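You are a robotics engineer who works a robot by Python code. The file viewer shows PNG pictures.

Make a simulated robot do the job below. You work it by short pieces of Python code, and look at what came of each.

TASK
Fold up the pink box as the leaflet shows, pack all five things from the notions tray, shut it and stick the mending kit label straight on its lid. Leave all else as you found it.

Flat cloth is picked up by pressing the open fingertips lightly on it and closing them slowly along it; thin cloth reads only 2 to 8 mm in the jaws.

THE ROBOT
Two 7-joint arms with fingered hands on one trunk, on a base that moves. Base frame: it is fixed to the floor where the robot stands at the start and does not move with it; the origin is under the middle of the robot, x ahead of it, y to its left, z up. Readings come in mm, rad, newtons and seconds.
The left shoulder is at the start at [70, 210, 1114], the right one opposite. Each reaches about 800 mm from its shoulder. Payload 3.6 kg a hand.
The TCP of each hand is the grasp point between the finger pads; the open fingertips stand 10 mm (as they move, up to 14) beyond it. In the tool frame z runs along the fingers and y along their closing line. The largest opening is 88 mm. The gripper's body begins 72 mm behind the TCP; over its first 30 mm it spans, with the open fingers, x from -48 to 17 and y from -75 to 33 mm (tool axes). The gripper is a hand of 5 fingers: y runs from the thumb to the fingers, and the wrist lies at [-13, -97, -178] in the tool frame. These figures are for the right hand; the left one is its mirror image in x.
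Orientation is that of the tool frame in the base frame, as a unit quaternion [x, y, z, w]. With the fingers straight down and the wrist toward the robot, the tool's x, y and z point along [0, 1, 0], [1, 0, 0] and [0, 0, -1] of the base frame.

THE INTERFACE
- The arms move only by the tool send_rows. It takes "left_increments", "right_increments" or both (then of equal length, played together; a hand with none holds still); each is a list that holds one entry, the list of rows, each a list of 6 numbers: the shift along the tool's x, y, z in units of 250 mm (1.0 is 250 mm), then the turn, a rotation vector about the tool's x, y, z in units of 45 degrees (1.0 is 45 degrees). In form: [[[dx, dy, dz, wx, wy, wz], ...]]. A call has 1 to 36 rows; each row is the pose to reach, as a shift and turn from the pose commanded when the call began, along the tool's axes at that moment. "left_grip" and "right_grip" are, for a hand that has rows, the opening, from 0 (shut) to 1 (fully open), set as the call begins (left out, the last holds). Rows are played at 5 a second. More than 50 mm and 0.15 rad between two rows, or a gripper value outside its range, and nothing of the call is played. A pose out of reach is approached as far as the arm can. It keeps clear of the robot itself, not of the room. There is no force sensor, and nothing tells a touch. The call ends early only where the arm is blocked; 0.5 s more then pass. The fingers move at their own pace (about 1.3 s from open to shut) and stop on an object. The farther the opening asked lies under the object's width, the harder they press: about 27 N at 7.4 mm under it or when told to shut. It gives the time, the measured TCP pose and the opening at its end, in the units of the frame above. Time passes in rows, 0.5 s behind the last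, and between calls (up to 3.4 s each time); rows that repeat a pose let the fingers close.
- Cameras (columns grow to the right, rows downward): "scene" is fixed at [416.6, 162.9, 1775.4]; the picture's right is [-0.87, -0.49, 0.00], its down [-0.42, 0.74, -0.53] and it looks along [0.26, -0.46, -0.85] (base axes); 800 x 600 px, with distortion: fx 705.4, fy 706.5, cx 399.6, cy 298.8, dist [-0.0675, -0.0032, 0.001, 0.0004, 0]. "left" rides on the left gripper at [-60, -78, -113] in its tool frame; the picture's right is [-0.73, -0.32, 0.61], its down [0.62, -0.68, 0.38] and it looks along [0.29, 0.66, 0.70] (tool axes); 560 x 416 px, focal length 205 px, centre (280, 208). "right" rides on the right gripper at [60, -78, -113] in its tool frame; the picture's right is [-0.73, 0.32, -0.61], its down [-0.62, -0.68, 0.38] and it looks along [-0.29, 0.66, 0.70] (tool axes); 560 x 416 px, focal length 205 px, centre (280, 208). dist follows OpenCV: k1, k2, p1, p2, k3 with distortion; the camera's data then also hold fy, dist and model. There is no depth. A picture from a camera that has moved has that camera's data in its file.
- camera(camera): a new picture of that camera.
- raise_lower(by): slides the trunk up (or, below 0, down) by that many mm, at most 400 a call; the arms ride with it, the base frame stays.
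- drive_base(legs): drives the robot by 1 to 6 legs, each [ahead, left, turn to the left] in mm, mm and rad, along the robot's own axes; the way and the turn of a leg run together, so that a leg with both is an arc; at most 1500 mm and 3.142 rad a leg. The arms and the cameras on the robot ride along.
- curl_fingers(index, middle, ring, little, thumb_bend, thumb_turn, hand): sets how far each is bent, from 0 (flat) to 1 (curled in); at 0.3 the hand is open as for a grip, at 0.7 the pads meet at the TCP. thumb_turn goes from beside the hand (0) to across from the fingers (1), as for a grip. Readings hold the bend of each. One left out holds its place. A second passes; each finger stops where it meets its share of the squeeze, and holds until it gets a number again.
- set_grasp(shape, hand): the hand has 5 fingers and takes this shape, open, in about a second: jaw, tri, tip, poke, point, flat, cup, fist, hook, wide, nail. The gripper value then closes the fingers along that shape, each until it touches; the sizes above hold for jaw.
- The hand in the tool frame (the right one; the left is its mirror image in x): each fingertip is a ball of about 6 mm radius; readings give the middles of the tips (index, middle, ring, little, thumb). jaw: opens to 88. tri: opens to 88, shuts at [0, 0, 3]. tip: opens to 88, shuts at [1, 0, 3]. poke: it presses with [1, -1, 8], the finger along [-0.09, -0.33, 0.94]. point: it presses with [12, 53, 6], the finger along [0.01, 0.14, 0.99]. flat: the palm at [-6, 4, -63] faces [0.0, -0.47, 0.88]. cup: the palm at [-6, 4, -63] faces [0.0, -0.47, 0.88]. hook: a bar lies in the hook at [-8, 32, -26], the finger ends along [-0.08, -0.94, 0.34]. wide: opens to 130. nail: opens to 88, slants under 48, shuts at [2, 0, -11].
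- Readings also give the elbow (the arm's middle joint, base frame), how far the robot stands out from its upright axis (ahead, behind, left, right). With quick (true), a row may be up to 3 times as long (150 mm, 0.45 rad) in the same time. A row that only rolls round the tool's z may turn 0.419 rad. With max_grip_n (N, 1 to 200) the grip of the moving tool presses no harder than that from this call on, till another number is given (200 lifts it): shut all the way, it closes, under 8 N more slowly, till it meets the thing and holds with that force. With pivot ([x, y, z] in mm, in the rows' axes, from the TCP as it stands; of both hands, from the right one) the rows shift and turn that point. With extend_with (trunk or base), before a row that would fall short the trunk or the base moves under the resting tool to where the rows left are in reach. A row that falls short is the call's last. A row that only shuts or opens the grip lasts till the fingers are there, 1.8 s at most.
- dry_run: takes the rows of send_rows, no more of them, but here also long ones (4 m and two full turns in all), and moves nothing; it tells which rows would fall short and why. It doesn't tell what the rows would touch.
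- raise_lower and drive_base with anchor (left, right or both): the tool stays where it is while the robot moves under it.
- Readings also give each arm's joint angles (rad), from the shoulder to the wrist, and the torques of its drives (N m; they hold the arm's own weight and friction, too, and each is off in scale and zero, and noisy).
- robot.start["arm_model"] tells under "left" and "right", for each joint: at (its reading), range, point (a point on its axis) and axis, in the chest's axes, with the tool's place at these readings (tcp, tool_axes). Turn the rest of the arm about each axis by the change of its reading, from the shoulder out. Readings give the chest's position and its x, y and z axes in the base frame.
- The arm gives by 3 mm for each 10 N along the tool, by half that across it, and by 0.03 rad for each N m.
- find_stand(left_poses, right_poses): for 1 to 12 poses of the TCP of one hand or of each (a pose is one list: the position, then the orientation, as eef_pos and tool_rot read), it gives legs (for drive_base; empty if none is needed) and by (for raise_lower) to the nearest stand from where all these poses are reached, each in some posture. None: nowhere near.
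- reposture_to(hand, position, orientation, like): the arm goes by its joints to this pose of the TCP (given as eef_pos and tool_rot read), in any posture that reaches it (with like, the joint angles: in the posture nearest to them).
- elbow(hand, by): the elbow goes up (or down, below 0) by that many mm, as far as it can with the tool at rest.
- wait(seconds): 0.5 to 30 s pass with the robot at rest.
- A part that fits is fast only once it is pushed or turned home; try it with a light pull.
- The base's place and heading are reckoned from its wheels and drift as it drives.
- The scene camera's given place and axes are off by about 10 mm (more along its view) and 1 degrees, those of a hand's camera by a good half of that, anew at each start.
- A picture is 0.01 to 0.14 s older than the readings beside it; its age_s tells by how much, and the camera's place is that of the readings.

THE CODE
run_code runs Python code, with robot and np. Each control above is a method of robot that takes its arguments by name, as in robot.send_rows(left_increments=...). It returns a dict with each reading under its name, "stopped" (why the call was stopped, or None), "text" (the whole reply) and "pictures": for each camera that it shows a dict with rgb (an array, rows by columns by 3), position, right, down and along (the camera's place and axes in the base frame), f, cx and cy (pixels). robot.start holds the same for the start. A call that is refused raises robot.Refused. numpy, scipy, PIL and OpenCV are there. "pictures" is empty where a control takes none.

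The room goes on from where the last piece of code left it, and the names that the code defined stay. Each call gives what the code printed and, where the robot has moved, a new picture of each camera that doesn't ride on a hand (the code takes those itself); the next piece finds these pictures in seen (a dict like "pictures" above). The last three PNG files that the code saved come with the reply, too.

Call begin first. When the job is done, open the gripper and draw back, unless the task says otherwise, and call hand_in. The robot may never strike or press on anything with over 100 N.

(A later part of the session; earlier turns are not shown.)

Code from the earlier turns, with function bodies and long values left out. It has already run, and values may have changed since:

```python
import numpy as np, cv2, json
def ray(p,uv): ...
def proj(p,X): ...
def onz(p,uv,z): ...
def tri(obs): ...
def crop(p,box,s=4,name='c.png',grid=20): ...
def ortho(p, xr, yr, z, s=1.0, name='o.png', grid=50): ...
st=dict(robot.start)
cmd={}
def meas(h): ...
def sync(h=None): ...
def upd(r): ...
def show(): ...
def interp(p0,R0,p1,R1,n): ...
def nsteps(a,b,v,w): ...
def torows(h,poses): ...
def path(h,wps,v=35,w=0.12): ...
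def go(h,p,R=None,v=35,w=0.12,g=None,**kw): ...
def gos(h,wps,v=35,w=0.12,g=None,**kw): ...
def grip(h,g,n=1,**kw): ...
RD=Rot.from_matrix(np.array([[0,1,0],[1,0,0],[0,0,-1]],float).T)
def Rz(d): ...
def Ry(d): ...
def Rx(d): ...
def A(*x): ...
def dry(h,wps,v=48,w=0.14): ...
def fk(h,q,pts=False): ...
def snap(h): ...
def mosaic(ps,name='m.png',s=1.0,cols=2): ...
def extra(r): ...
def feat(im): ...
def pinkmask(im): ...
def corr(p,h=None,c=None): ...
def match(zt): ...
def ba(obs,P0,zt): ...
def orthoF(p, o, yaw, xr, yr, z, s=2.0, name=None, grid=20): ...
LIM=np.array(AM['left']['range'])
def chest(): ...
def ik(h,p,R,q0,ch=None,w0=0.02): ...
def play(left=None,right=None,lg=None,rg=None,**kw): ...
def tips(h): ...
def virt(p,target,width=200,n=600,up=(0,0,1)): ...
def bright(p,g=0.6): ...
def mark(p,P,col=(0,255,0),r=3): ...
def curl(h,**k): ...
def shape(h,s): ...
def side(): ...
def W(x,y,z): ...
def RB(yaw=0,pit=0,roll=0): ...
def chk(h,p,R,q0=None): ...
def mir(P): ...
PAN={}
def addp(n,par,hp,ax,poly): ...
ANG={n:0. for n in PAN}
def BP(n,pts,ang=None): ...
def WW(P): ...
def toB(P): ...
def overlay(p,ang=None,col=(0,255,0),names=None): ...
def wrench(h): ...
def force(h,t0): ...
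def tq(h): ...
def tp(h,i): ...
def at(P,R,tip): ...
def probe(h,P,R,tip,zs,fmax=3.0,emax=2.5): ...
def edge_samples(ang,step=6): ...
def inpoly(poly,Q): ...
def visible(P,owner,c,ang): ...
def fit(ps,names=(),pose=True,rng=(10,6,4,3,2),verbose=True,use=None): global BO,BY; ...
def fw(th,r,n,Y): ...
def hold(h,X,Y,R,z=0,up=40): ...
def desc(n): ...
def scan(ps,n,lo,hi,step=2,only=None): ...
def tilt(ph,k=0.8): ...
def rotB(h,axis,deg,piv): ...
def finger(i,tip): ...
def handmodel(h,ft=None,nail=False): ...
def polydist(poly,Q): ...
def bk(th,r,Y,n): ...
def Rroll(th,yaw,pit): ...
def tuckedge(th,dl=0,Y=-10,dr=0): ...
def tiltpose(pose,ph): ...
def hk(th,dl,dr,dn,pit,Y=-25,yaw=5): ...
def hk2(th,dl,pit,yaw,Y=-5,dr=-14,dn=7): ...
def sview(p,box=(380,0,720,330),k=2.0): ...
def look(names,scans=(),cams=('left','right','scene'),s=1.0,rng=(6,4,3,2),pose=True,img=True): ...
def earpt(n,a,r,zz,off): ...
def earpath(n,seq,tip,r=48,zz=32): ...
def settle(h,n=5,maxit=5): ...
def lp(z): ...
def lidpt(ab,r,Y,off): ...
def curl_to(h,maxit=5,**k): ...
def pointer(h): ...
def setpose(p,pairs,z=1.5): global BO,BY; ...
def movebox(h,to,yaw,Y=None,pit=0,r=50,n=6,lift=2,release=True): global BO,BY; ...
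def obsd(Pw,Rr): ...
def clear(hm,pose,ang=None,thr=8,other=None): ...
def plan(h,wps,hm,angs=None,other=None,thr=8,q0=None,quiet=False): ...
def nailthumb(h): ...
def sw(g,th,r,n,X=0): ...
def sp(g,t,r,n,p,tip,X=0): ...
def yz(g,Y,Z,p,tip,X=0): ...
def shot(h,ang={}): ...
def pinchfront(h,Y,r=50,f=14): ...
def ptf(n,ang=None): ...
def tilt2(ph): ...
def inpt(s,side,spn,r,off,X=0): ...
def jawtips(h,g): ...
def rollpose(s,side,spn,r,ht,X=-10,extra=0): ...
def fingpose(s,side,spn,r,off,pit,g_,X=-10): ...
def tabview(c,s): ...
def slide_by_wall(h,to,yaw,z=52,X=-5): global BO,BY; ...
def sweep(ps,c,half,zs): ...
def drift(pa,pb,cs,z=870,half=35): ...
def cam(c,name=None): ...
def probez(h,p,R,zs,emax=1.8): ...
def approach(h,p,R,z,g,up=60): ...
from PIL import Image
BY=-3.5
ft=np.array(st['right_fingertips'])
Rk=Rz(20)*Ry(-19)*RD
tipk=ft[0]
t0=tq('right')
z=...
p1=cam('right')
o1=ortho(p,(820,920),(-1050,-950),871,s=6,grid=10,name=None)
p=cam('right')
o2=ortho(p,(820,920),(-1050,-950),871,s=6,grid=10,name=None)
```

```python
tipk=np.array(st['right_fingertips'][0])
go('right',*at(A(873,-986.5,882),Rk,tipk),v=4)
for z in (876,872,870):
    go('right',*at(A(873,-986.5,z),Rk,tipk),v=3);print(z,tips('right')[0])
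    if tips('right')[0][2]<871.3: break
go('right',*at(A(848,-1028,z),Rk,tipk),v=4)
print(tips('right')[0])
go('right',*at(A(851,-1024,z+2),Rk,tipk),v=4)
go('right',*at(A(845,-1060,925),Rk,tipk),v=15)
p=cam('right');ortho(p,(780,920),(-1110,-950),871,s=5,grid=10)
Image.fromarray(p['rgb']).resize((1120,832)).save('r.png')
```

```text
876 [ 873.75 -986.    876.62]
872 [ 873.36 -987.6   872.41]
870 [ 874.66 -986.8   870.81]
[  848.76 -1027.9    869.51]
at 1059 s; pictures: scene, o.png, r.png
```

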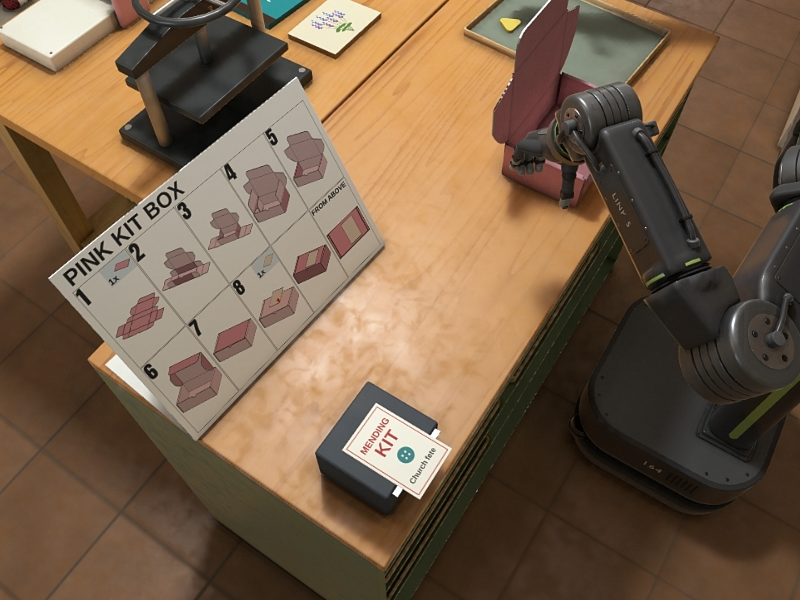

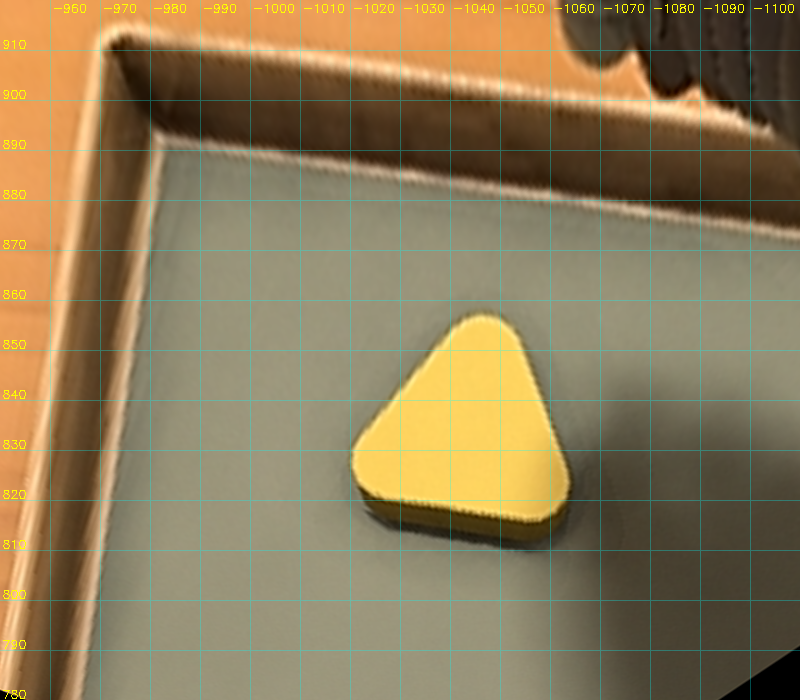

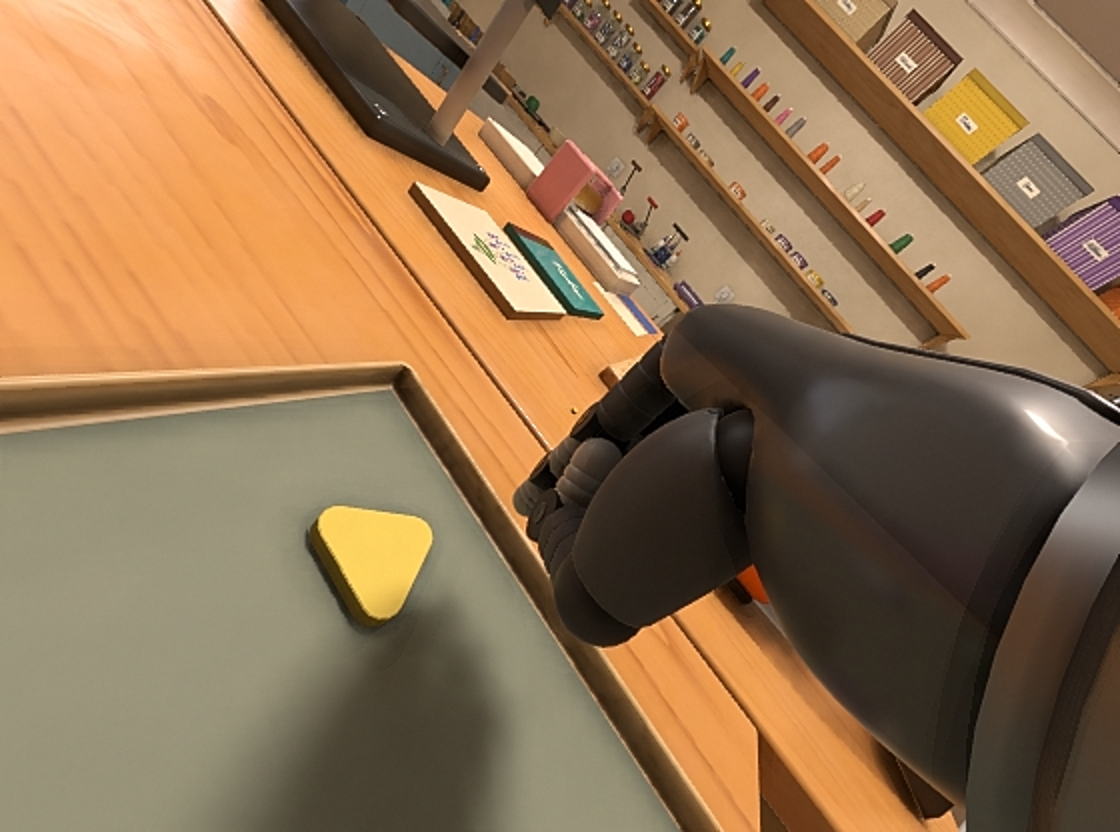

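```python
Rc=Rz(-8)*RD
c=A(837.5,-1044.6,0)
chk('right',A(c[0],c[1],873),Rc)
go('right',A(c[0],c[1],925),Rc,v=15)
shape('right','tri');settle('right');grip('right',54/88,4)
print(st['right_fingertips'])
p=cam('right');ortho(p,(790,900),(-1100,-990),871,s=6,grid=10)
print(tips('right'))
```

```text
right [  837.5 -1044.6   873. ] q [ 1.48  0.51 -1.69  1.17  1.04 -0.95  0.94] err 0.0 margin 0.46 elbow [  485.64 -1179.31  1102.63]
[[7.3, 32.7, 4.0], [-6.4, 33.0, 2.9], [-20.4, -5.7, -47.1], [-31.2, -6.7, -51.8], [0.0, -32.6, 2.9]]
[[  871.11 -1041.86   922.07]
 [  869.49 -1055.46   923.24]
 [  829.09 -1063.63   973.19]
 [  826.58 -1074.16   977.95]
 [  805.43 -1039.97   923.  ]]
at 1066 s; pictures: scene, o.png
```

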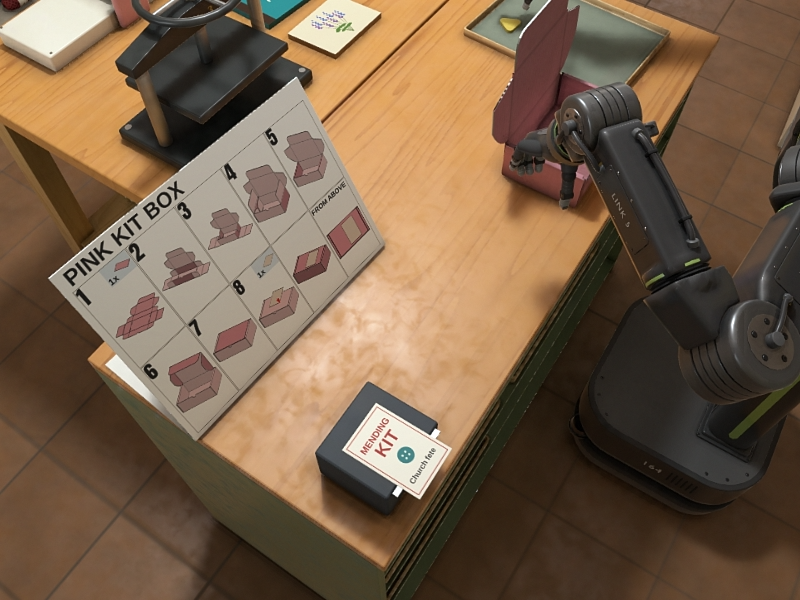

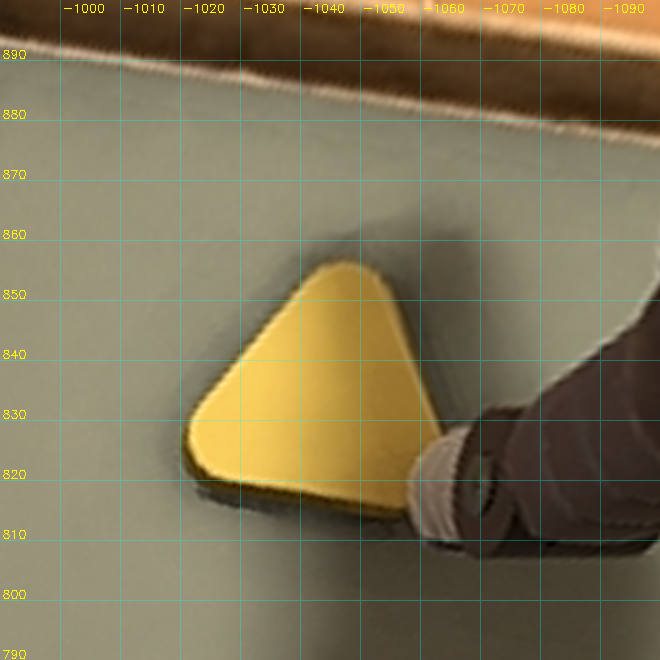

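```python
c=A(836,-1045,0)
go('right',A(c[0],c[1],882),Rc,v=15)
go('right',A(c[0],c[1],872.8),Rc,v=4)
show();print(tips('right'))
grip('right',0,7,max_grip_n=8)
show();print(tips('right'))
go('right',A(c[0],c[1],895),Rc,v=6)
show();print(st['right_fingertips'])
p1=cam('right')
go('right',A(780,-1050,897),Rz(10)*RD,v=12,w=0.06)
show();print(st['right_fingertips'])
p2=cam('right')
mosaic([p1['rgb'][150:350,170:370],p2['rgb'][150:350,170:370]],s=4)
```

```text
left [ 569.2 -518.8 1037.2] err [-0.8  1.2 -2.8] rot [ 0.06 -0.17  0.19] w 64.9 q [ 2.35  1.61 -2.01  2.19  1.76 -1.36 -0.01]
right [  837.6 -1044.7   874.7] err [1.6 0.3 1.9] rot [-0.33 -0.14 -0.03] w 54.3 q [ 1.67  0.46 -2.07  1.18  1.23 -0.78  1.07]
[[  871.01 -1042.06   870.77]
 [  869.39 -1055.66   871.94]
 [  828.99 -1063.83   921.89]
 [  826.48 -1074.36   926.65]
 [  805.33 -1040.17   871.7 ]]
left [ 569.2 -518.8 1037.3] err [-0.8  1.2 -2.7] rot [ 0.06 -0.17  0.19] w 64.9 q [ 2.35  1.61 -2.01  2.19  1.76 -1.36 -0.01]
right [  837.5 -1044.7   874.7] err [1.5 0.3 1.9] rot [-0.33 -0.14 -0.03] w 29.2 q [ 1.67  0.46 -2.07  1.18  1.23 -0.78  1.07]
[[  859.48 -1039.34   870.82]
 [  855.05 -1054.97   871.9 ]
 [  828.01 -1064.28   926.39]
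 [  826.27 -1073.61   931.64]
 [  813.83 -1041.48   871.82]]
left [ 569.2 -518.8 1037.3] err [-0.8  1.2 -2.7] rot [ 0.06 -0.17  0.19] w 64.9 q [ 2.35  1.61 -2.01  2.19  1.76 -1.36 -0.01]
right [  837.5 -1044.9   896.3] err [1.5 0.1 1.3] rot [-0.41 -0.05 -0.11] w 30.0 q [ 1.71  0.47 -2.05  1.2   1.25 -0.81  1.04]
[[6.9, 21.4, 3.5], [-8.1, 17.7, 2.9], [-20.6, -4.8, -55.1], [-31.0, -5.2, -58.6], [-0.1, -23.9, 2.8]]
left [ 569.2 -518.9 1037.3] err [-0.8  1.1 -2.7] rot [ 0.05 -0.17  0.14] w 64.9 q [ 2.36  1.6  -2.    2.18  1.77 -1.37 -0.01]
right [  780.4 -1051.3   898.5] err [ 0.4 -1.3  1.5] rot [-0.15 -0.18 -0.18] w 30.2 q [ 1.79  0.69 -2.08  1.51  1.29 -0.69  0.79]
[[6.9, 21.4, 3.5], [-7.9, 18.6, 3.6], [-20.4, -3.8, -54.8], [-31.0, -5.2, -58.6], [-1.1, -24.5, 2.8]]
at 1074 s; pictures: scene, m.png
```

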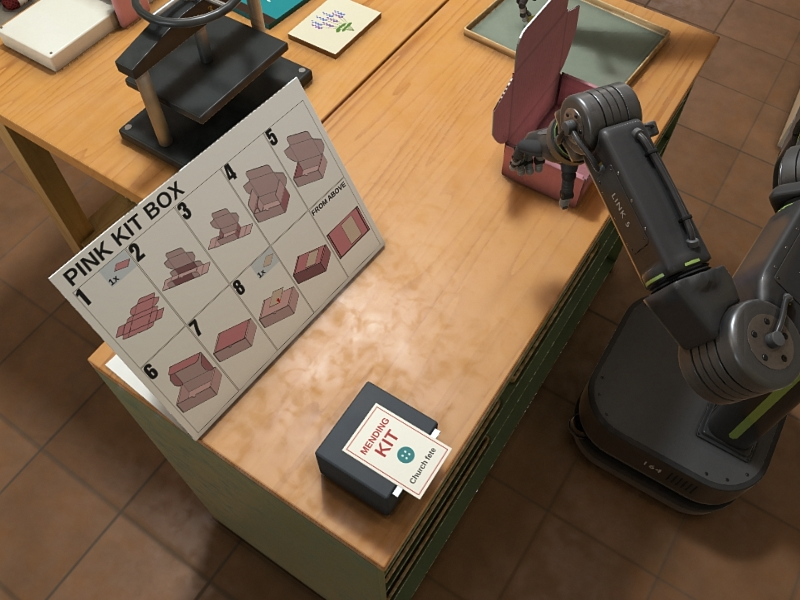

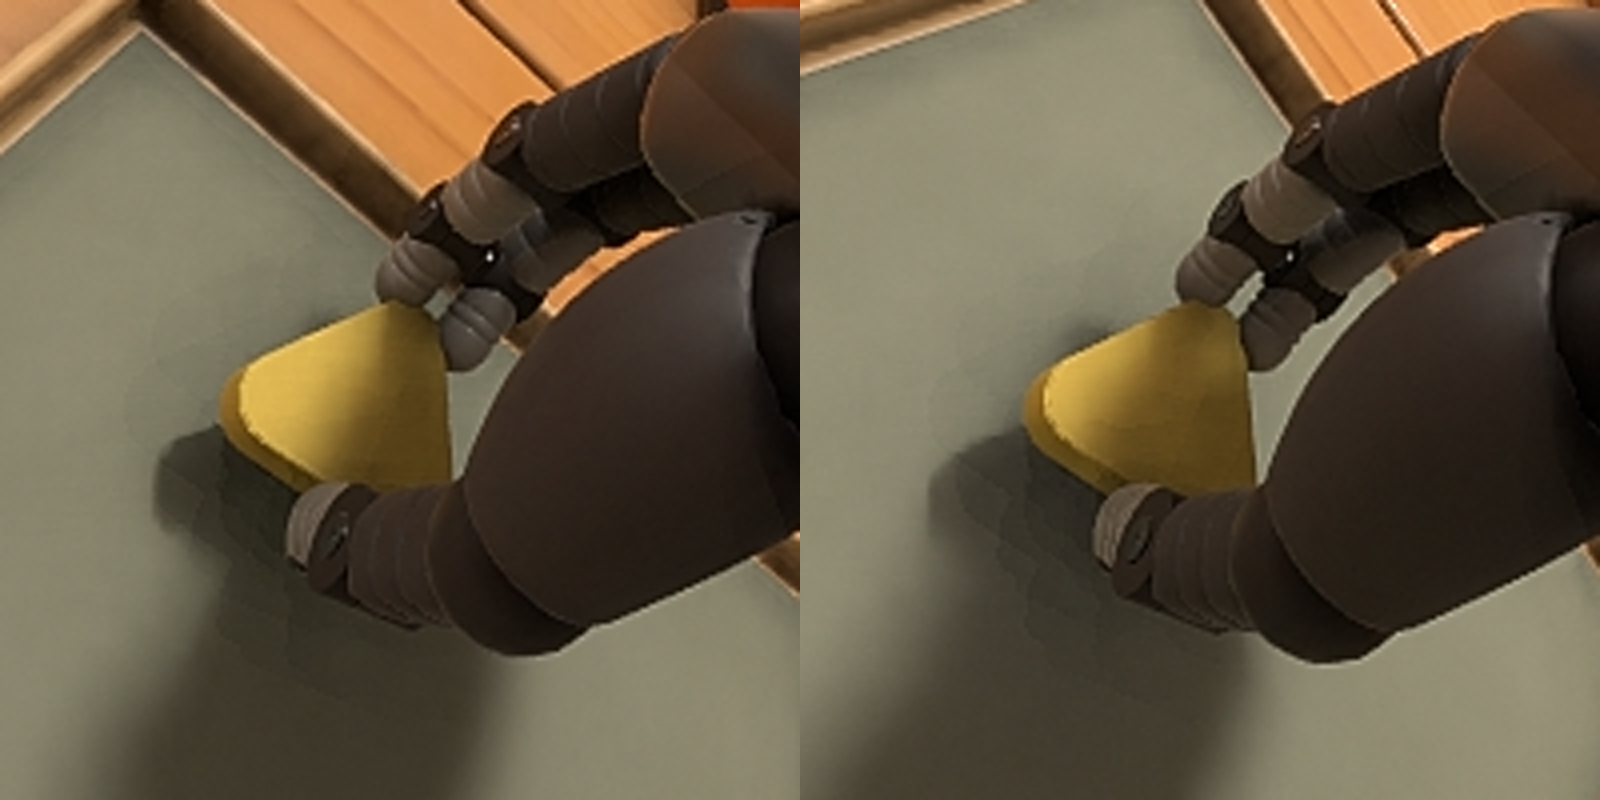

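```python
hm=handmodel('right')
wps=[(A(680,-1050,899),Rz(45)*RD),(W(0,-225,42),RB(75)),(W(0,-225,102),RB(82)),(W(12,-24,102),RB(90)),(W(14,-24,38),RB(90))]
print(plan('right',wps,hm,thr=15))
gos('right',wps[:4],v=18,w=0.07)
show()
go('right',*wps[4],v=12)
for z in (33,30,28,26,24,22):
    go('right',W(14,-24,z),RB(90));e=meas('right')[0]-cmd['right'][0];print(z,e,st['right_fingertips'][0])
    if e[2]>1.5 and z<31: break
mosaic([cam('left'),cam('right')],s=1.5)
```

```text
0 [  93. -278.   38.] q [ 1.5  1.  -1.6  1.8  1.6 -0.8 -0.1] e0 m0.61 {'TRAY thT': 2}
1 [   0. -225.   42.] q [ 1.4  1.1 -1.6  2.   1.7 -0.9 -0.4] e0 m0.48 {'TRAY thT': 6}
2 [   0. -225.  102.] q [ 1.5  1.  -1.5  2.   1.9 -1.  -0.6] e0 m0.37 {}
3 [ 12. -24. 102.] q [ 1.6  0.4 -1.5  1.7  1.8 -1.  -0.3] e0 m0.44 {}
4 [ 14. -24.  38.] q [ 1.5  0.4 -1.6  1.7  1.7 -0.9 -0.4] e0 m0.52 {'flange-lid': 14, 'flange-dustR': 14}
True
left [ 569.4 -518.8 1037.2] err [-0.6  1.2 -2.8] rot [ 0.06 -0.17  0.19] w 64.9 q [ 2.36  1.6  -2.    2.18  1.77 -1.37 -0.01]
right [ 616.8 -791.2  963.3] err [2.24 0.68 0.3 ] rot [-0.12 -0.23 -0.22] w 30.3 q [ 1.81  0.4  -1.83  1.74  2.   -0.77 -0.41]
33 [1.25 1.2  0.3 ] [8.2, 22.8, 3.2]
30 [1.55 0.2  0.9 ] [8.2, 22.8, 3.2]
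28 [ 1.55 -0.2   0.3 ] [8.2, 22.8, 3.2]
26 [ 1.45 -0.2   2.  ] [7.2, 21.0, 2.7]
at 1085 s; pictures: scene, m.png
```

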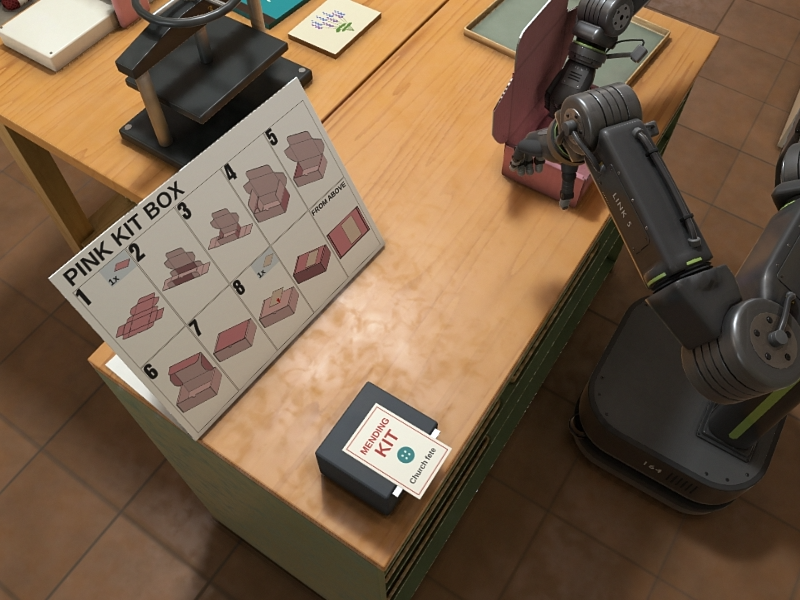

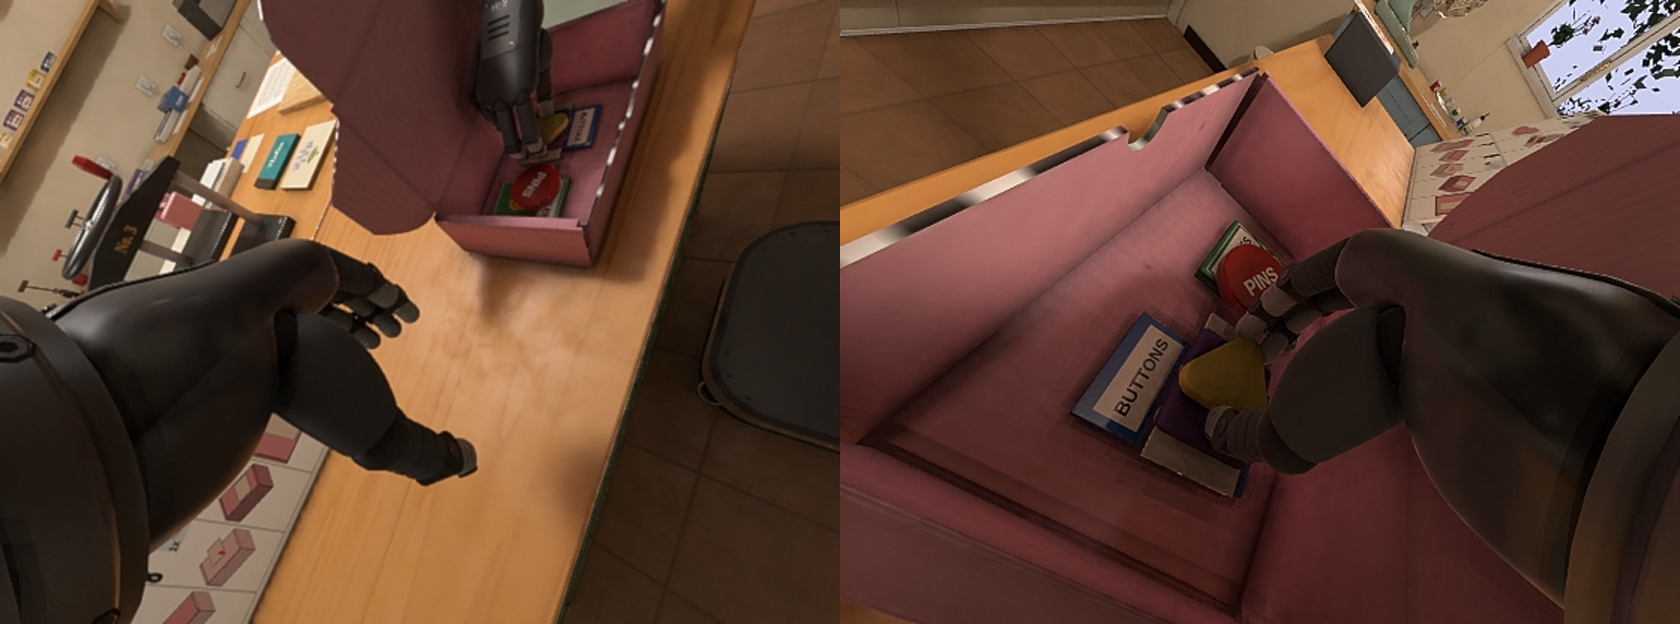

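```python
go('right',W(14,-24,28),RB(90))
grip('right',46/88,4)
go('right',W(8,-24,110),RB(90),v=12)
pa=cam('right')
grip('right',0.7,1,max_grip_n=200)
gos('right',[(W(-20,-150,150),RB(70))],v=30)
ps=look(['front','back','lid','tuck','dustL','dustR'],cams=('left','right','scene'),rng=(4,3,2,2),img=False)
mosaic([pa,ps[1],overlay(ps[0]),overlay(ps[1])],s=1.6)
print(PAN)
```

```text
fit BO [ 605.93 -767.15] BY -4.08 {'front': 85.4, 'back': 85.9, 'lid': 0.9, 'tuck': 2.4, 'dustL': 3.0, 'dustR': -1.3} n [94, 127, 98] med 0.47
{'base': (None, array([69.3,  0. ,  0. ]), array([0., 1., 0.]), array([[ -69.3, -108. ,    0. ],
       [ -69.3,  108. ,    0. ],
       [  69.3,  108. ,    0. ],
       [  69.3, -108. ,    0. ]])), 'front': ('base', array([-69.3,   0. ,   0. ]), array([0., 1., 0.]), array([[ -69.3, -105. ,    0. ],
       [-139. , -105. ,    0. ],
       [-139. ,  -10. ,    0. ],
       [-129. ,    0. ,    0. ],
       [-139. ,   10. ,    0. ],
       [-139. ,  105. ,    0. ],
       [ -69.3,  105. ,    0. ]])), 'back': ('base', array([69.3,  0. ,  0. ]), array([ 0., -1.,  0.]), array([[  69.3, -105. ,    0. ],
       [ 139.5, -105. ,    0. ],
       [ 139.5,  105. ,    0. ],
       [  69.3,  105. ,    0. ]])), 'lid': ('back', array([139.5,   0. ,   0. ]), array([ 0., -1.,  0.]), array([[139.5, -97.5,   0. ],
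       [273. , -97.5,   0. ],
       [273. ,  97.5,   0. ],
       [139.5,  97.5,   0. ]])), 'tuck': ('lid', array([273.,   0.,   0.]), array([ 0., -1.,  0.]), array([[273. , -93.5,   0. ],
       [320. , -93.5,   0. ],
       [331. , -88. ,   0. ],
       [336. , -77. ,   0. ],
       [336. ,  77. ,   0. ],
       [331. ,  88. ,   0. ],
       [320. ,  93.5,   0. ],
       [273. ,  93.5,   0. ]])), 'efL': ('front', array([  0., 105.,   0.]), array([1., 0., 0.]), array([[ -72.5,  105. ,    0. ],
       [ -72.5,  171. ,    0. ],
       [-121. ,  171. ,    0. ],
       [-134. ,  147. ,    0. ],
       [-137. ,  105. ,    0. ]])), 'ebL': ('back', array([  0., 105.,   0.]), array([1., 0., 0.]), array([[ 72.5, 105. ,   0. ],
       [ 72.5, 171. ,   0. ],
       [120. , 171. ,   0. ],
       [133. , 147. ,   0. ],
       [136. , 105. ,   0. ]])), 'dustL': ('lid', array([ 0. , 97.5,  0. ]), array([1., 0., 0.]), array([[141. ,  97.5,   0. ],
       [145. , 113. ,   0. ],
       [155. , 128. ,   0. ],
       [170. , 142. ,   0. ],
       [188. , 153. ,   0. ],
       [205. , 157.5,   0. ],
       [247. , 157.5,   0. ],
       [265. ,  97.5,   0. ]])), 'sideL': ('base', array([  0., 108.,   0.]), array([1., 0., 0.]), array([[-70., 108.,   0.],
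       [-70., 179.,   0.],
       [ 70., 179.,   0.],
       [ 70., 108.,   0.]])), 'spL': ('sideL', array([  0., 179.,   0.]), array([1., 0., 0.]), array([[-66.5, 179. ,   0. ],
       [-66.5, 185.5,   0. ],
       [ 66.5, 185.5,   0. ],
       [ 66.5, 179. ,   0. ]])), 'inL': ('spL', array([  0. , 185.5,   0. ]), array([1., 0., 0.]), array([[-66.5, 185.5,   0. ],
       [-63.5, 252.5,   0. ],
       [-49. , 252.5,   0. ],
       [-48. , 255.5,   0. ],
       [-26. , 255.5,   0. ],
       [-25. , 252.5,   0. ],
       [ 25. , 252.5,   0. ],
       [ 26. , 255.5,   0. ],
       [ 48. , 255.5,   0. ],
       [ 49. , 252.5,   0. ],
       [ 63.5, 252.5,   0. ],
       [ 66.5, 185.5,   0. ]])), 'efR': ('front', array([   0., -105.,    0.]), array([-1.,  0.,  0.]), array([[ -72.5, -105. ,    0. ],
       [ -72.5, -171. ,    0. ],
       [-121. , -171. ,    0. ],
       [-134. , -147. ,    0. ],
       [-137. , -105. ,    0. ]])), 'ebR': ('back', array([   0., -105.,    0.]), array([-1.,  0.,  0.]), array([[  72.5, -105. ,    0. ],
       [  72.5, -171. ,    0. ],
       [ 120. , -171. ,    0. ],
       [ 133. , -147. ,    0. ],
       [ 136. , -105. ,    0. ]])), 'dustR': ('lid', array([  0. , -97.5,   0. ]), array([-1.,  0.,  0.]), array([[ 141. ,  -97.5,    0. ],
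       [ 145. , -113. ,    0. ],
       [ 155. , -128. ,    0. ],
       [ 170. , -142. ,    0. ],
       [ 188. , -153. ,    0. ],
       [ 205. , -157.5,    0. ],
       [ 247. , -157.5,    0. ],
       [ 265. ,  -97.5,    0. ]])), 'sideR': ('base', array([   0., -108.,    0.]), array([-1.,  0.,  0.]), array([[ -70., -108.,    0.],
       [ -70., -179.,    0.],
       [  70., -179.,    0.],
       [  70., -108.,    0.]])), 'spR': ('sideR', array([   0., -179.,    0.]), array([-1.,  0.,  0.]), array([[ -66.5, -179. ,    0. ],
       [ -66.5, -185.5,    0. ],
       [  66.5, -185.5,    0. ],
       [  66.5, -179. ,    0. ]])), 'inR': ('spR', array([   0. , -185.5,    0. ]), array([-1.,  0.,  0.]), array([[ -66.5, -185.5,    0. ],
       [ -63.5, -252.5,    0. ],
       [ -49. , -252.5,    0. ],
       [ -48. , -255.5,    0. ],
       [ -26. , -255.5,    0. ],
       [ -25. , -252.5,    0. ],
       [  25. , -252.5,    0. ],
       [  26. , -255.5,    0. ],
       [  48. , -255.5,    0. ],
       [  49. , -252.5,    0. ],
       [  63.5, -252.5,    0. ],
       [  66.5, -185.5,    0. ]]))}
at 1092 s; pictures: scene, m.png
```

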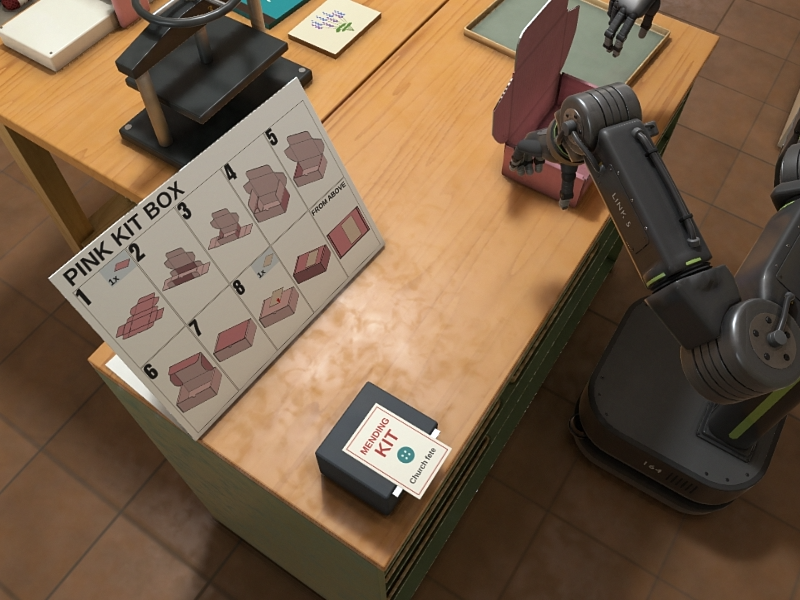

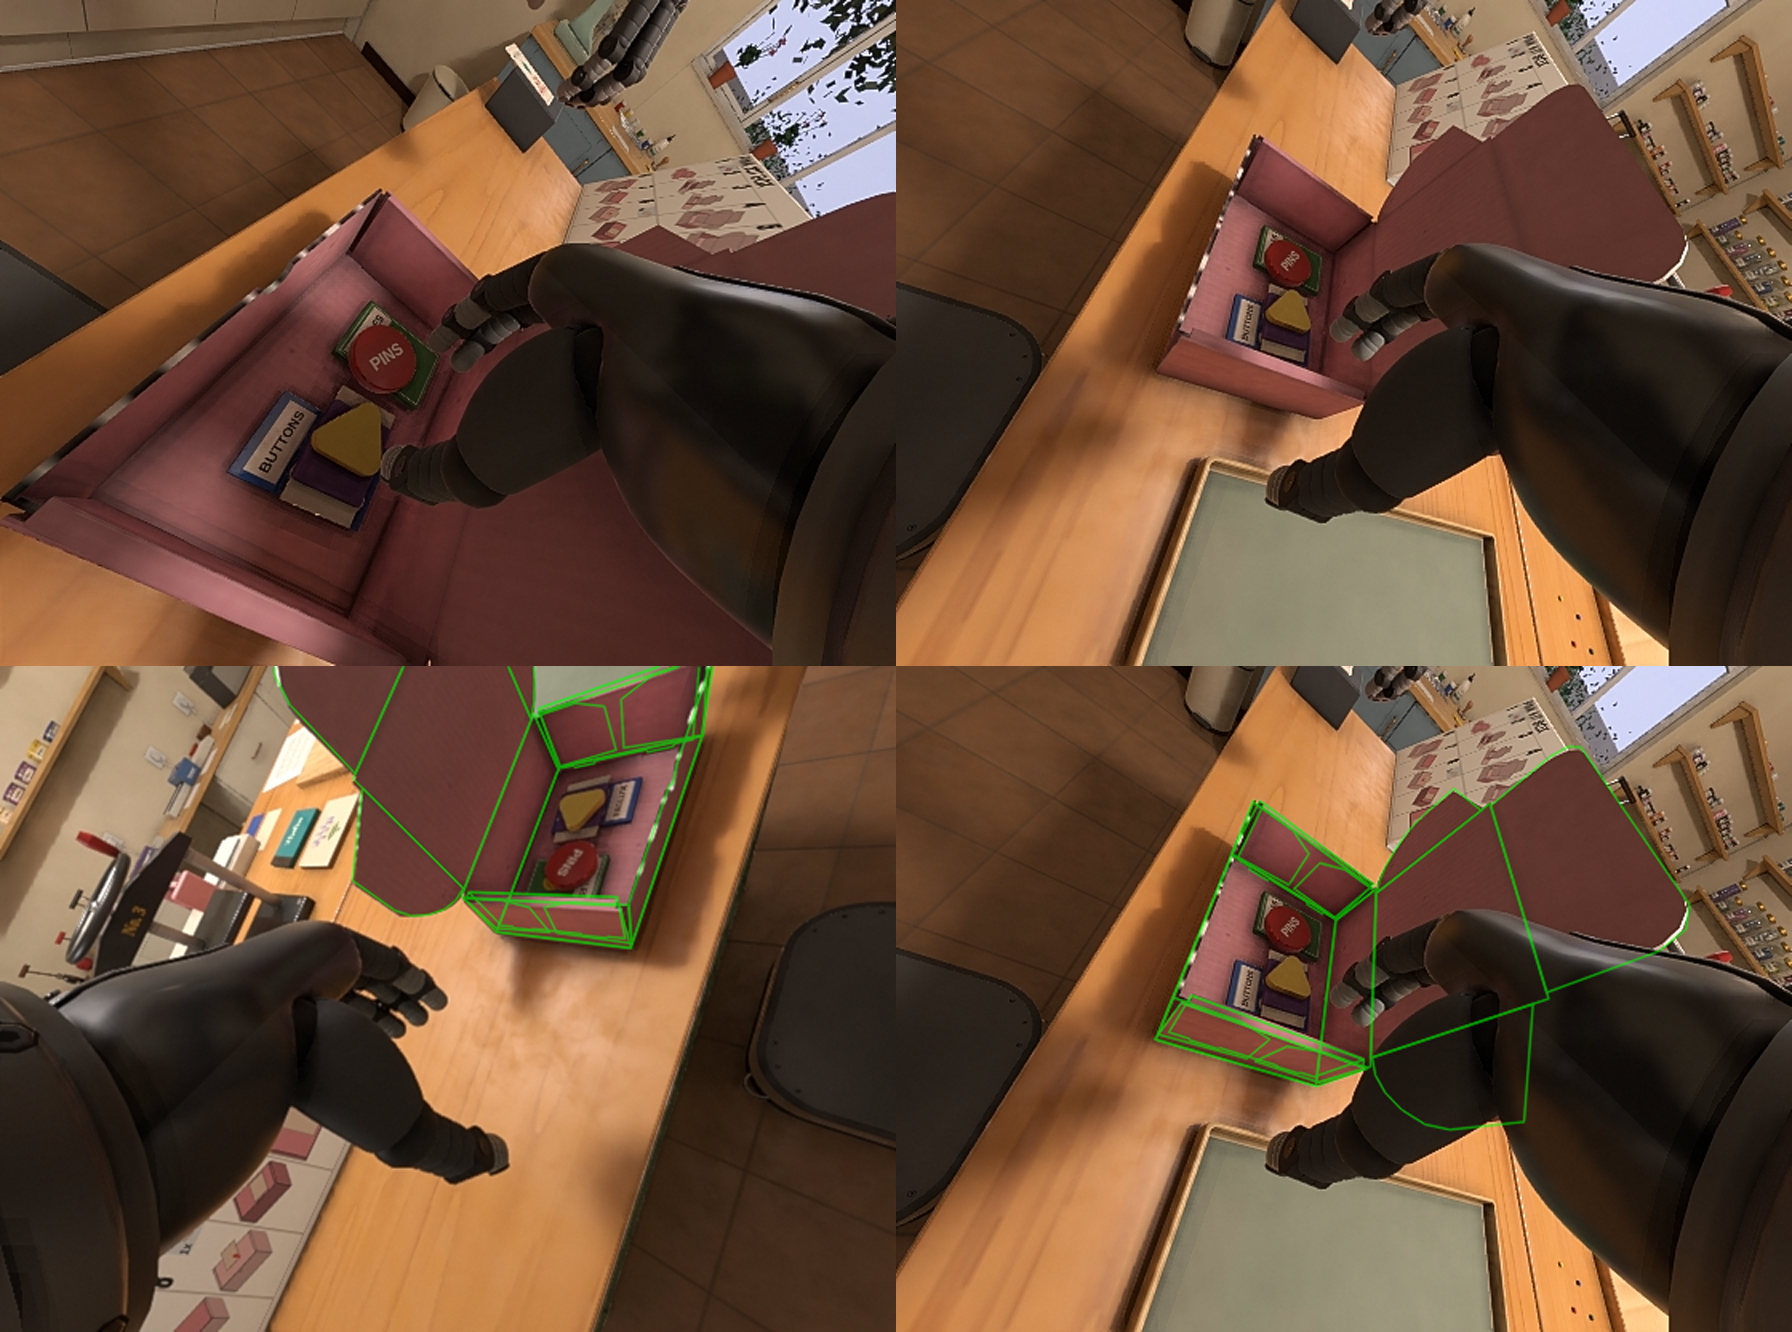

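```python
print({k:st[k] for k in st if 'chest' in k or 'base' in k or 'trunk' in k})
print(BP('tuck',[(273,0),(290,0),(336,0)],ANG),BP('lid',[(139.5,97.5),(205,97.5)],ANG))
```

```text
{'trunk travel left (down, up)': [-672.0, 268.0], 'chest position': [161.6, -821.1, 1135.3], 'chest axes': [[0.9974, -0.0722, -0.0011], [0.0722, 0.9974, -0.0004], [0.0011, 0.0003, 1.0]]}
[[ 82.02   0.   204.8 ]
 [ 82.29   0.   221.8 ]
 [ 83.04   0.   267.79]] [[ 74.37  97.5   71.52]
 [ 78.12  97.5  136.91]]
at 1092 s; pictures: none, as the robot has not moved
```

```python
def chs(d,z,side=0):
    c=W(-d,side,0);c[2]=z;return (c,Rz(BY).as_matrix())
PT={'left':A(-9,81,-21),'right':A(9,81,-21)}
def dustpt(s,th,r,ld=64,off=7.5,ang=None):
    a=dict(ANG);a.update(ang or {});n='dustL' if s>0 else 'dustR';a[n]=th
    return WW(BP(n,[(139.5+ld,s*(97.5+r),-off)],a)[0])
QL=np.array(st['left_joint angles']);QR=np.array(st['right_joint angles'])
print(LIM)
for d in (450,500,550):
  for z in (1135,1220,1300):
    ch=chs(d,z);o=[]
    for nm,h,ps_ in [('A','right',(W(82.3,35,222),RB(0,-12))),('Aup','right',(W(82.3,35,290),RB(0,-12))),
                     ('B0','left',at(dustpt(1,0,48),RB(-80,0),PT['left'])),('B120','left',at(dustpt(1,120,48),RB(-70,0),PT['left'])),
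                     ('S','left',at(W(72,50,190),RB(-20,-60),PT['left'])),
                     ('T0','right',at(W(92,-50,255),RB(70,-10),PT['right'])),('T1','right',at(W(28,-50,198),RB(70,-10),PT['right']))]:
        q,e,m,el=ik(h,ps_[0],ps_[1],A(1.6,0.8,-1.7,1.7,1.6,-0.8,0),ch);o.append('%s e%.0f m%.2f'%(nm,e,m))
    print(d,z,o)
```

```text
[[-1.15  2.97]
 [-0.4   2.57]
 [-2.57  2.57]
 [ 0.03  2.51]
 [-2.86  2.86]
 [-1.41  1.41]
 [-3.    3.  ]]
450 1135 ['A e0 m0.24', 'Aup e0 m0.22', 'B0 e0 m0.22', 'B120 e0 m0.43', 'S e0 m0.23', 'T0 e0 m0.37', 'T1 e0 m0.48']
450 1220 ['A e0 m0.22', 'Aup e0 m0.23', 'B0 e0 m0.34', 'B120 e0 m0.55', 'S e0 m0.44', 'T0 e0 m0.49', 'T1 e0 m0.48']
450 1300 ['A e0 m0.17', 'Aup e0 m0.21', 'B0 e0 m0.42', 'B120 e0 m0.64', 'S e0 m0.69', 'T0 e0 m0.60', 'T1 e0 m0.55']
500 1135 ['A e0 m0.25', 'Aup e0 m0.24', 'B0 e0 m0.16', 'B120 e0 m0.39', 'S e0 m0.40', 'T0 e0 m0.31', 'T1 e0 m0.47']
500 1220 ['A e0 m0.24', 'Aup e0 m0.25', 'B0 e0 m0.26', 'B120 e0 m0.51', 'S e0 m0.59', 'T0 e0 m0.43', 'T1 e0 m0.59']
500 1300 ['A e0 m0.21', 'Aup e0 m0.23', 'B0 e0 m0.33', 'B120 e0 m0.61', 'S e0 m0.81', 'T0 e0 m0.52', 'T1 e0 m0.70']
550 1135 ['A e0 m0.26', 'Aup e0 m0.24', 'B0 e0 m0.07', 'B120 e0 m0.35', 'S e0 m0.58', 'T0 e0 m0.24', 'T1 e0 m0.41']
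550 1220 ['A e0 m0.26', 'Aup e0 m0.26', 'B0 e0 m0.15', 'B120 e0 m0.46', 'S e0 m0.78', 'T0 e0 m0.35', 'T1 e0 m0.51']
550 1300 ['A e0 m0.25', 'Aup e0 m0.26', 'B0 e0 m0.19', 'B120 e0 m0.54', 'S e0 m0.39', 'T0 e0 m0.43', 'T1 e0 m0.60']
at 1092 s; pictures: none, as the robot has not moved
```

```python
upd(robot.raise_lower(by=125));sync('left');sync('right')
r=upd(robot.drive_base(legs=[[-61,85,0]]));sync('left');sync('right')
print(r['text'][:1500]);show()
```

```text
time_s: 1095.9
left_eef_pos: [515.3, -430.1, 1163.8]
left_tool_rot: [0.904, 0.423, -0.028, -0.063]
left_grip_width: 64.9
left_shape: jaw
left_bend: [0.4, 0.4, 0.4, 0.4, 0.41, 0.99]
left_fingertips: [[-4.8, 39.2, 3.1], [8.9, 39.5, 3.0], [22.2, 39.7, -0.8], [36.7, 40.3, -12.6], [-0.1, -39.9, 2.0]]
left_joint angles: [2.402, 1.607, -2.061, 2.185, 1.752, -1.354, -0.01]
left_joint torques: [5.82, -7.96, 5.29, -1.66, 0.07, 0.58, -0.14]
left_elbow: [231.7, -219.4, 1262.0]
right_eef_pos: [521.6, -825.1, 1135.4]
right_tool_rot: [0.203, 0.979, 0.001, 0.002]
right_grip_width: 62.4
right_shape: tri
right_bend: [0.42, 0.42, 0.95, 0.97, 0.41, 0.99]
right_fingertips: [[7.0, 36.9, 2.1], [-7.0, 36.2, 2.9], [-20.5, -6.0, -46.9], [-31.3, -6.1, -52.7], [-0.5, -36.6, 3.0]]
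right_joint angles: [2.072, 0.834, -1.972, 2.147, 1.848, -0.733, -0.021]
right_joint torques: [10.12, -1.75, 5.58, -1.49, -0.04, 0.52, -0.05]
right_elbow: [349.2, -1168.4, 1359.1]
trunk travel left (down, up): [-797.0, 143.0]
robot x, y, heading: [103.9, -732.2, -0.075]
stands out: [477.0, 267.0, 583.0, 491.0]
chest position: [107.7, -730.7, 1263.3]
chest axes: [[0.9973, -0.0728, -0.0013], [0.0728, 0.9973, 0.0001], [0.0013, -0.0002, 1.0]]
left [ 515.3 -430.1 1163.8] err [0. 0. 0.] rot [0. 0. 0.] w 64.9 q [ 2.4   1.61 -2.06  2.19  1.75 -1.35 -0.01]
right [ 521.6 -825.1 1135.4] err [0. 0. 0.] rot [0. 0. 0.] w 62.4 q [ 2.07  0.83 -1.97  2.15  1.85 -0.73 -0.02]
at 1096 s; pictures: scene
```

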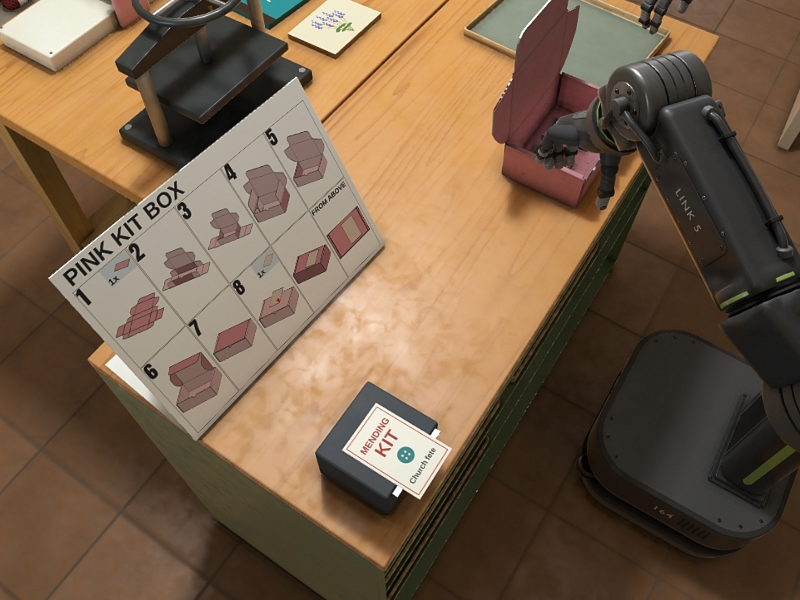

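```python
shape('right','jaw');grip('right',0.5,4,max_grip_n=200)
fl=pointer('left')
play(left=path('left',[(W(20,260,200),RB(-70,-10))],30,0.1),right=path('right',[(W(0,-150,260),RB(45,-12))],30,0.1))
ps=look(['front','back','lid','tuck','dustL','dustR'],cams=('left','right'),rng=(6,4,3,2,2),img=False)
ps.append(cam('scene'))
mosaic([overlay(ps[0]),overlay(ps[1]),sview(ps[2],k=1.26)],s=1.5,cols=2)
show()
```

```text
left [[-9.9, 81.3, -20.7], [8.2, -10.2, -40.7], [19.7, -12.1, -45.0], [28.8, -10.8, -50.7], [-0.1, -49.9, 1.3]] [0.0, 0.95, 0.95, 0.95, 0.3, 0.97]
fit BO [ 604.05 -768.47] BY -3.31 {'front': 86.7, 'back': 71.0, 'lid': 22.1, 'tuck': -4.0, 'dustL': -4.6, 'dustR': 18.0} n [183, 139] med 0.49
left [ 642.2 -509.4 1060.2] err [-2.17 -0.17 -0.8 ] rot [-0.23  0.21 -0.01] w 118.3 q [ 1.79  1.15 -2.    1.62  2.41 -0.84 -1.15]
right [ 594.6 -917.6 1120.2] err [-0.66 -0.83 -0.8 ] rot [-0.03  0.2  -0.12] w 43.9 q [ 2.04  1.08 -2.08  2.1   1.47 -0.55  0.31]
at 1112 s; pictures: scene, m.png
```

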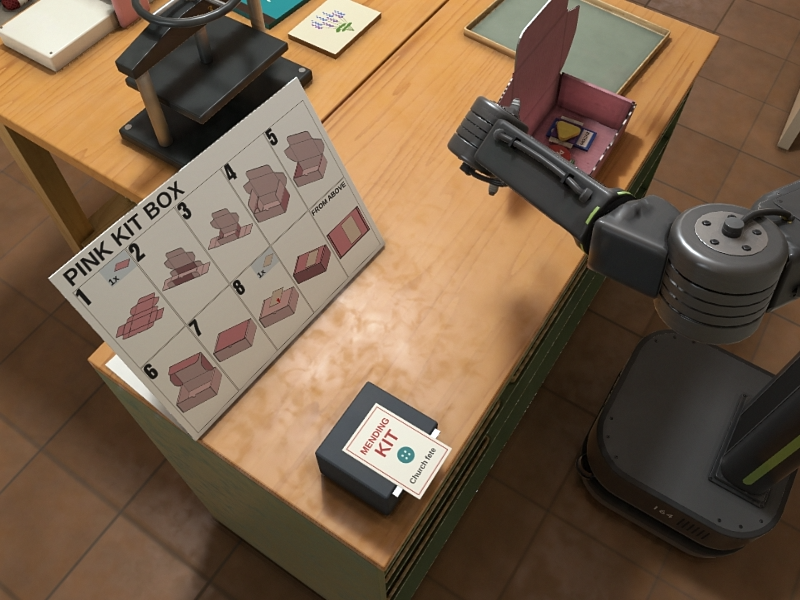

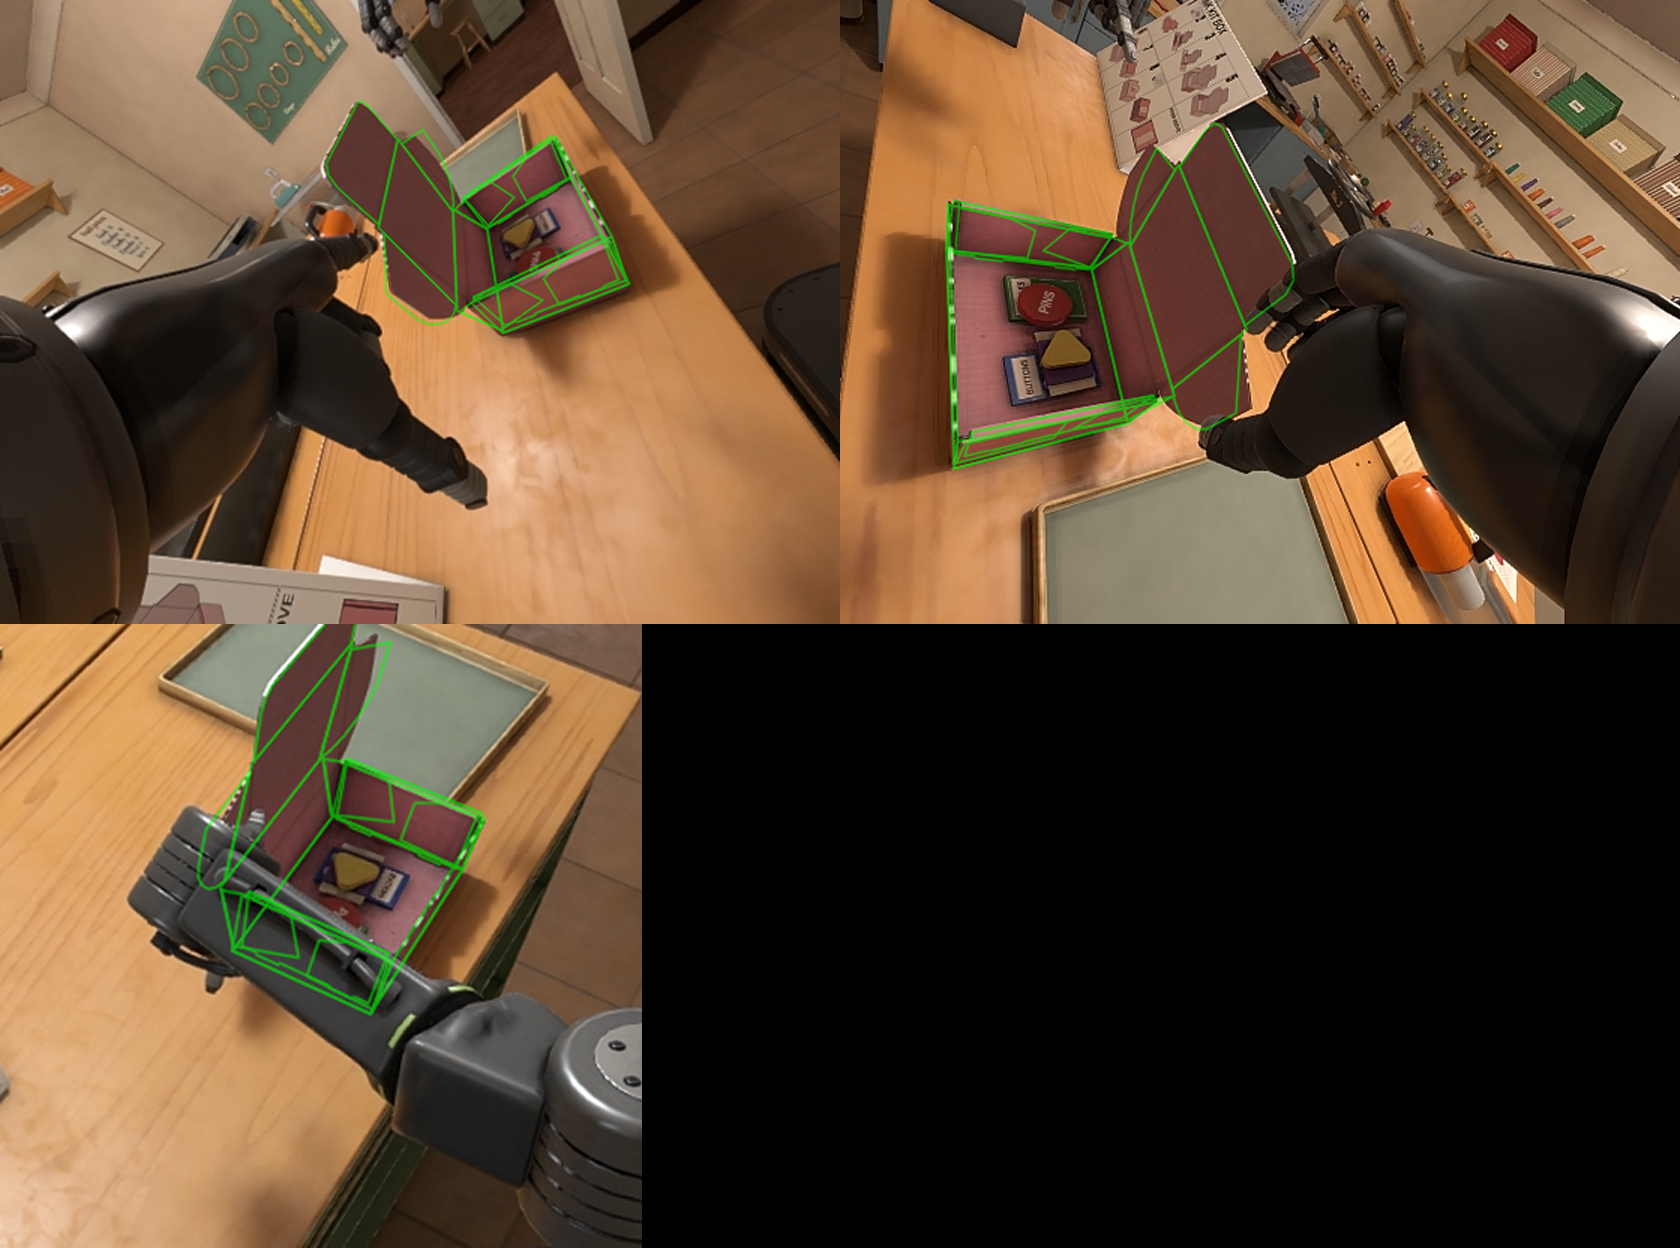

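```python
ANG.update(front=86,back=86,lid=1,tuck=2,dustL=0,dustR=0)
BO=np.array([605.,-768.]);BY=-3.8
fit(ps[:2],['lid','front'],rng=(4,3,2,2))
mosaic([overlay(ps[0]),overlay(ps[1]),sview(ps[2],k=1.26)],s=1.5,cols=2)
```

```text
fit BO [ 604.06 -768.63] BY -3.39 {'lid': -0.3, 'front': 86.8} n [176, 135] med 0.50
at 1112 s; pictures: m.png
```

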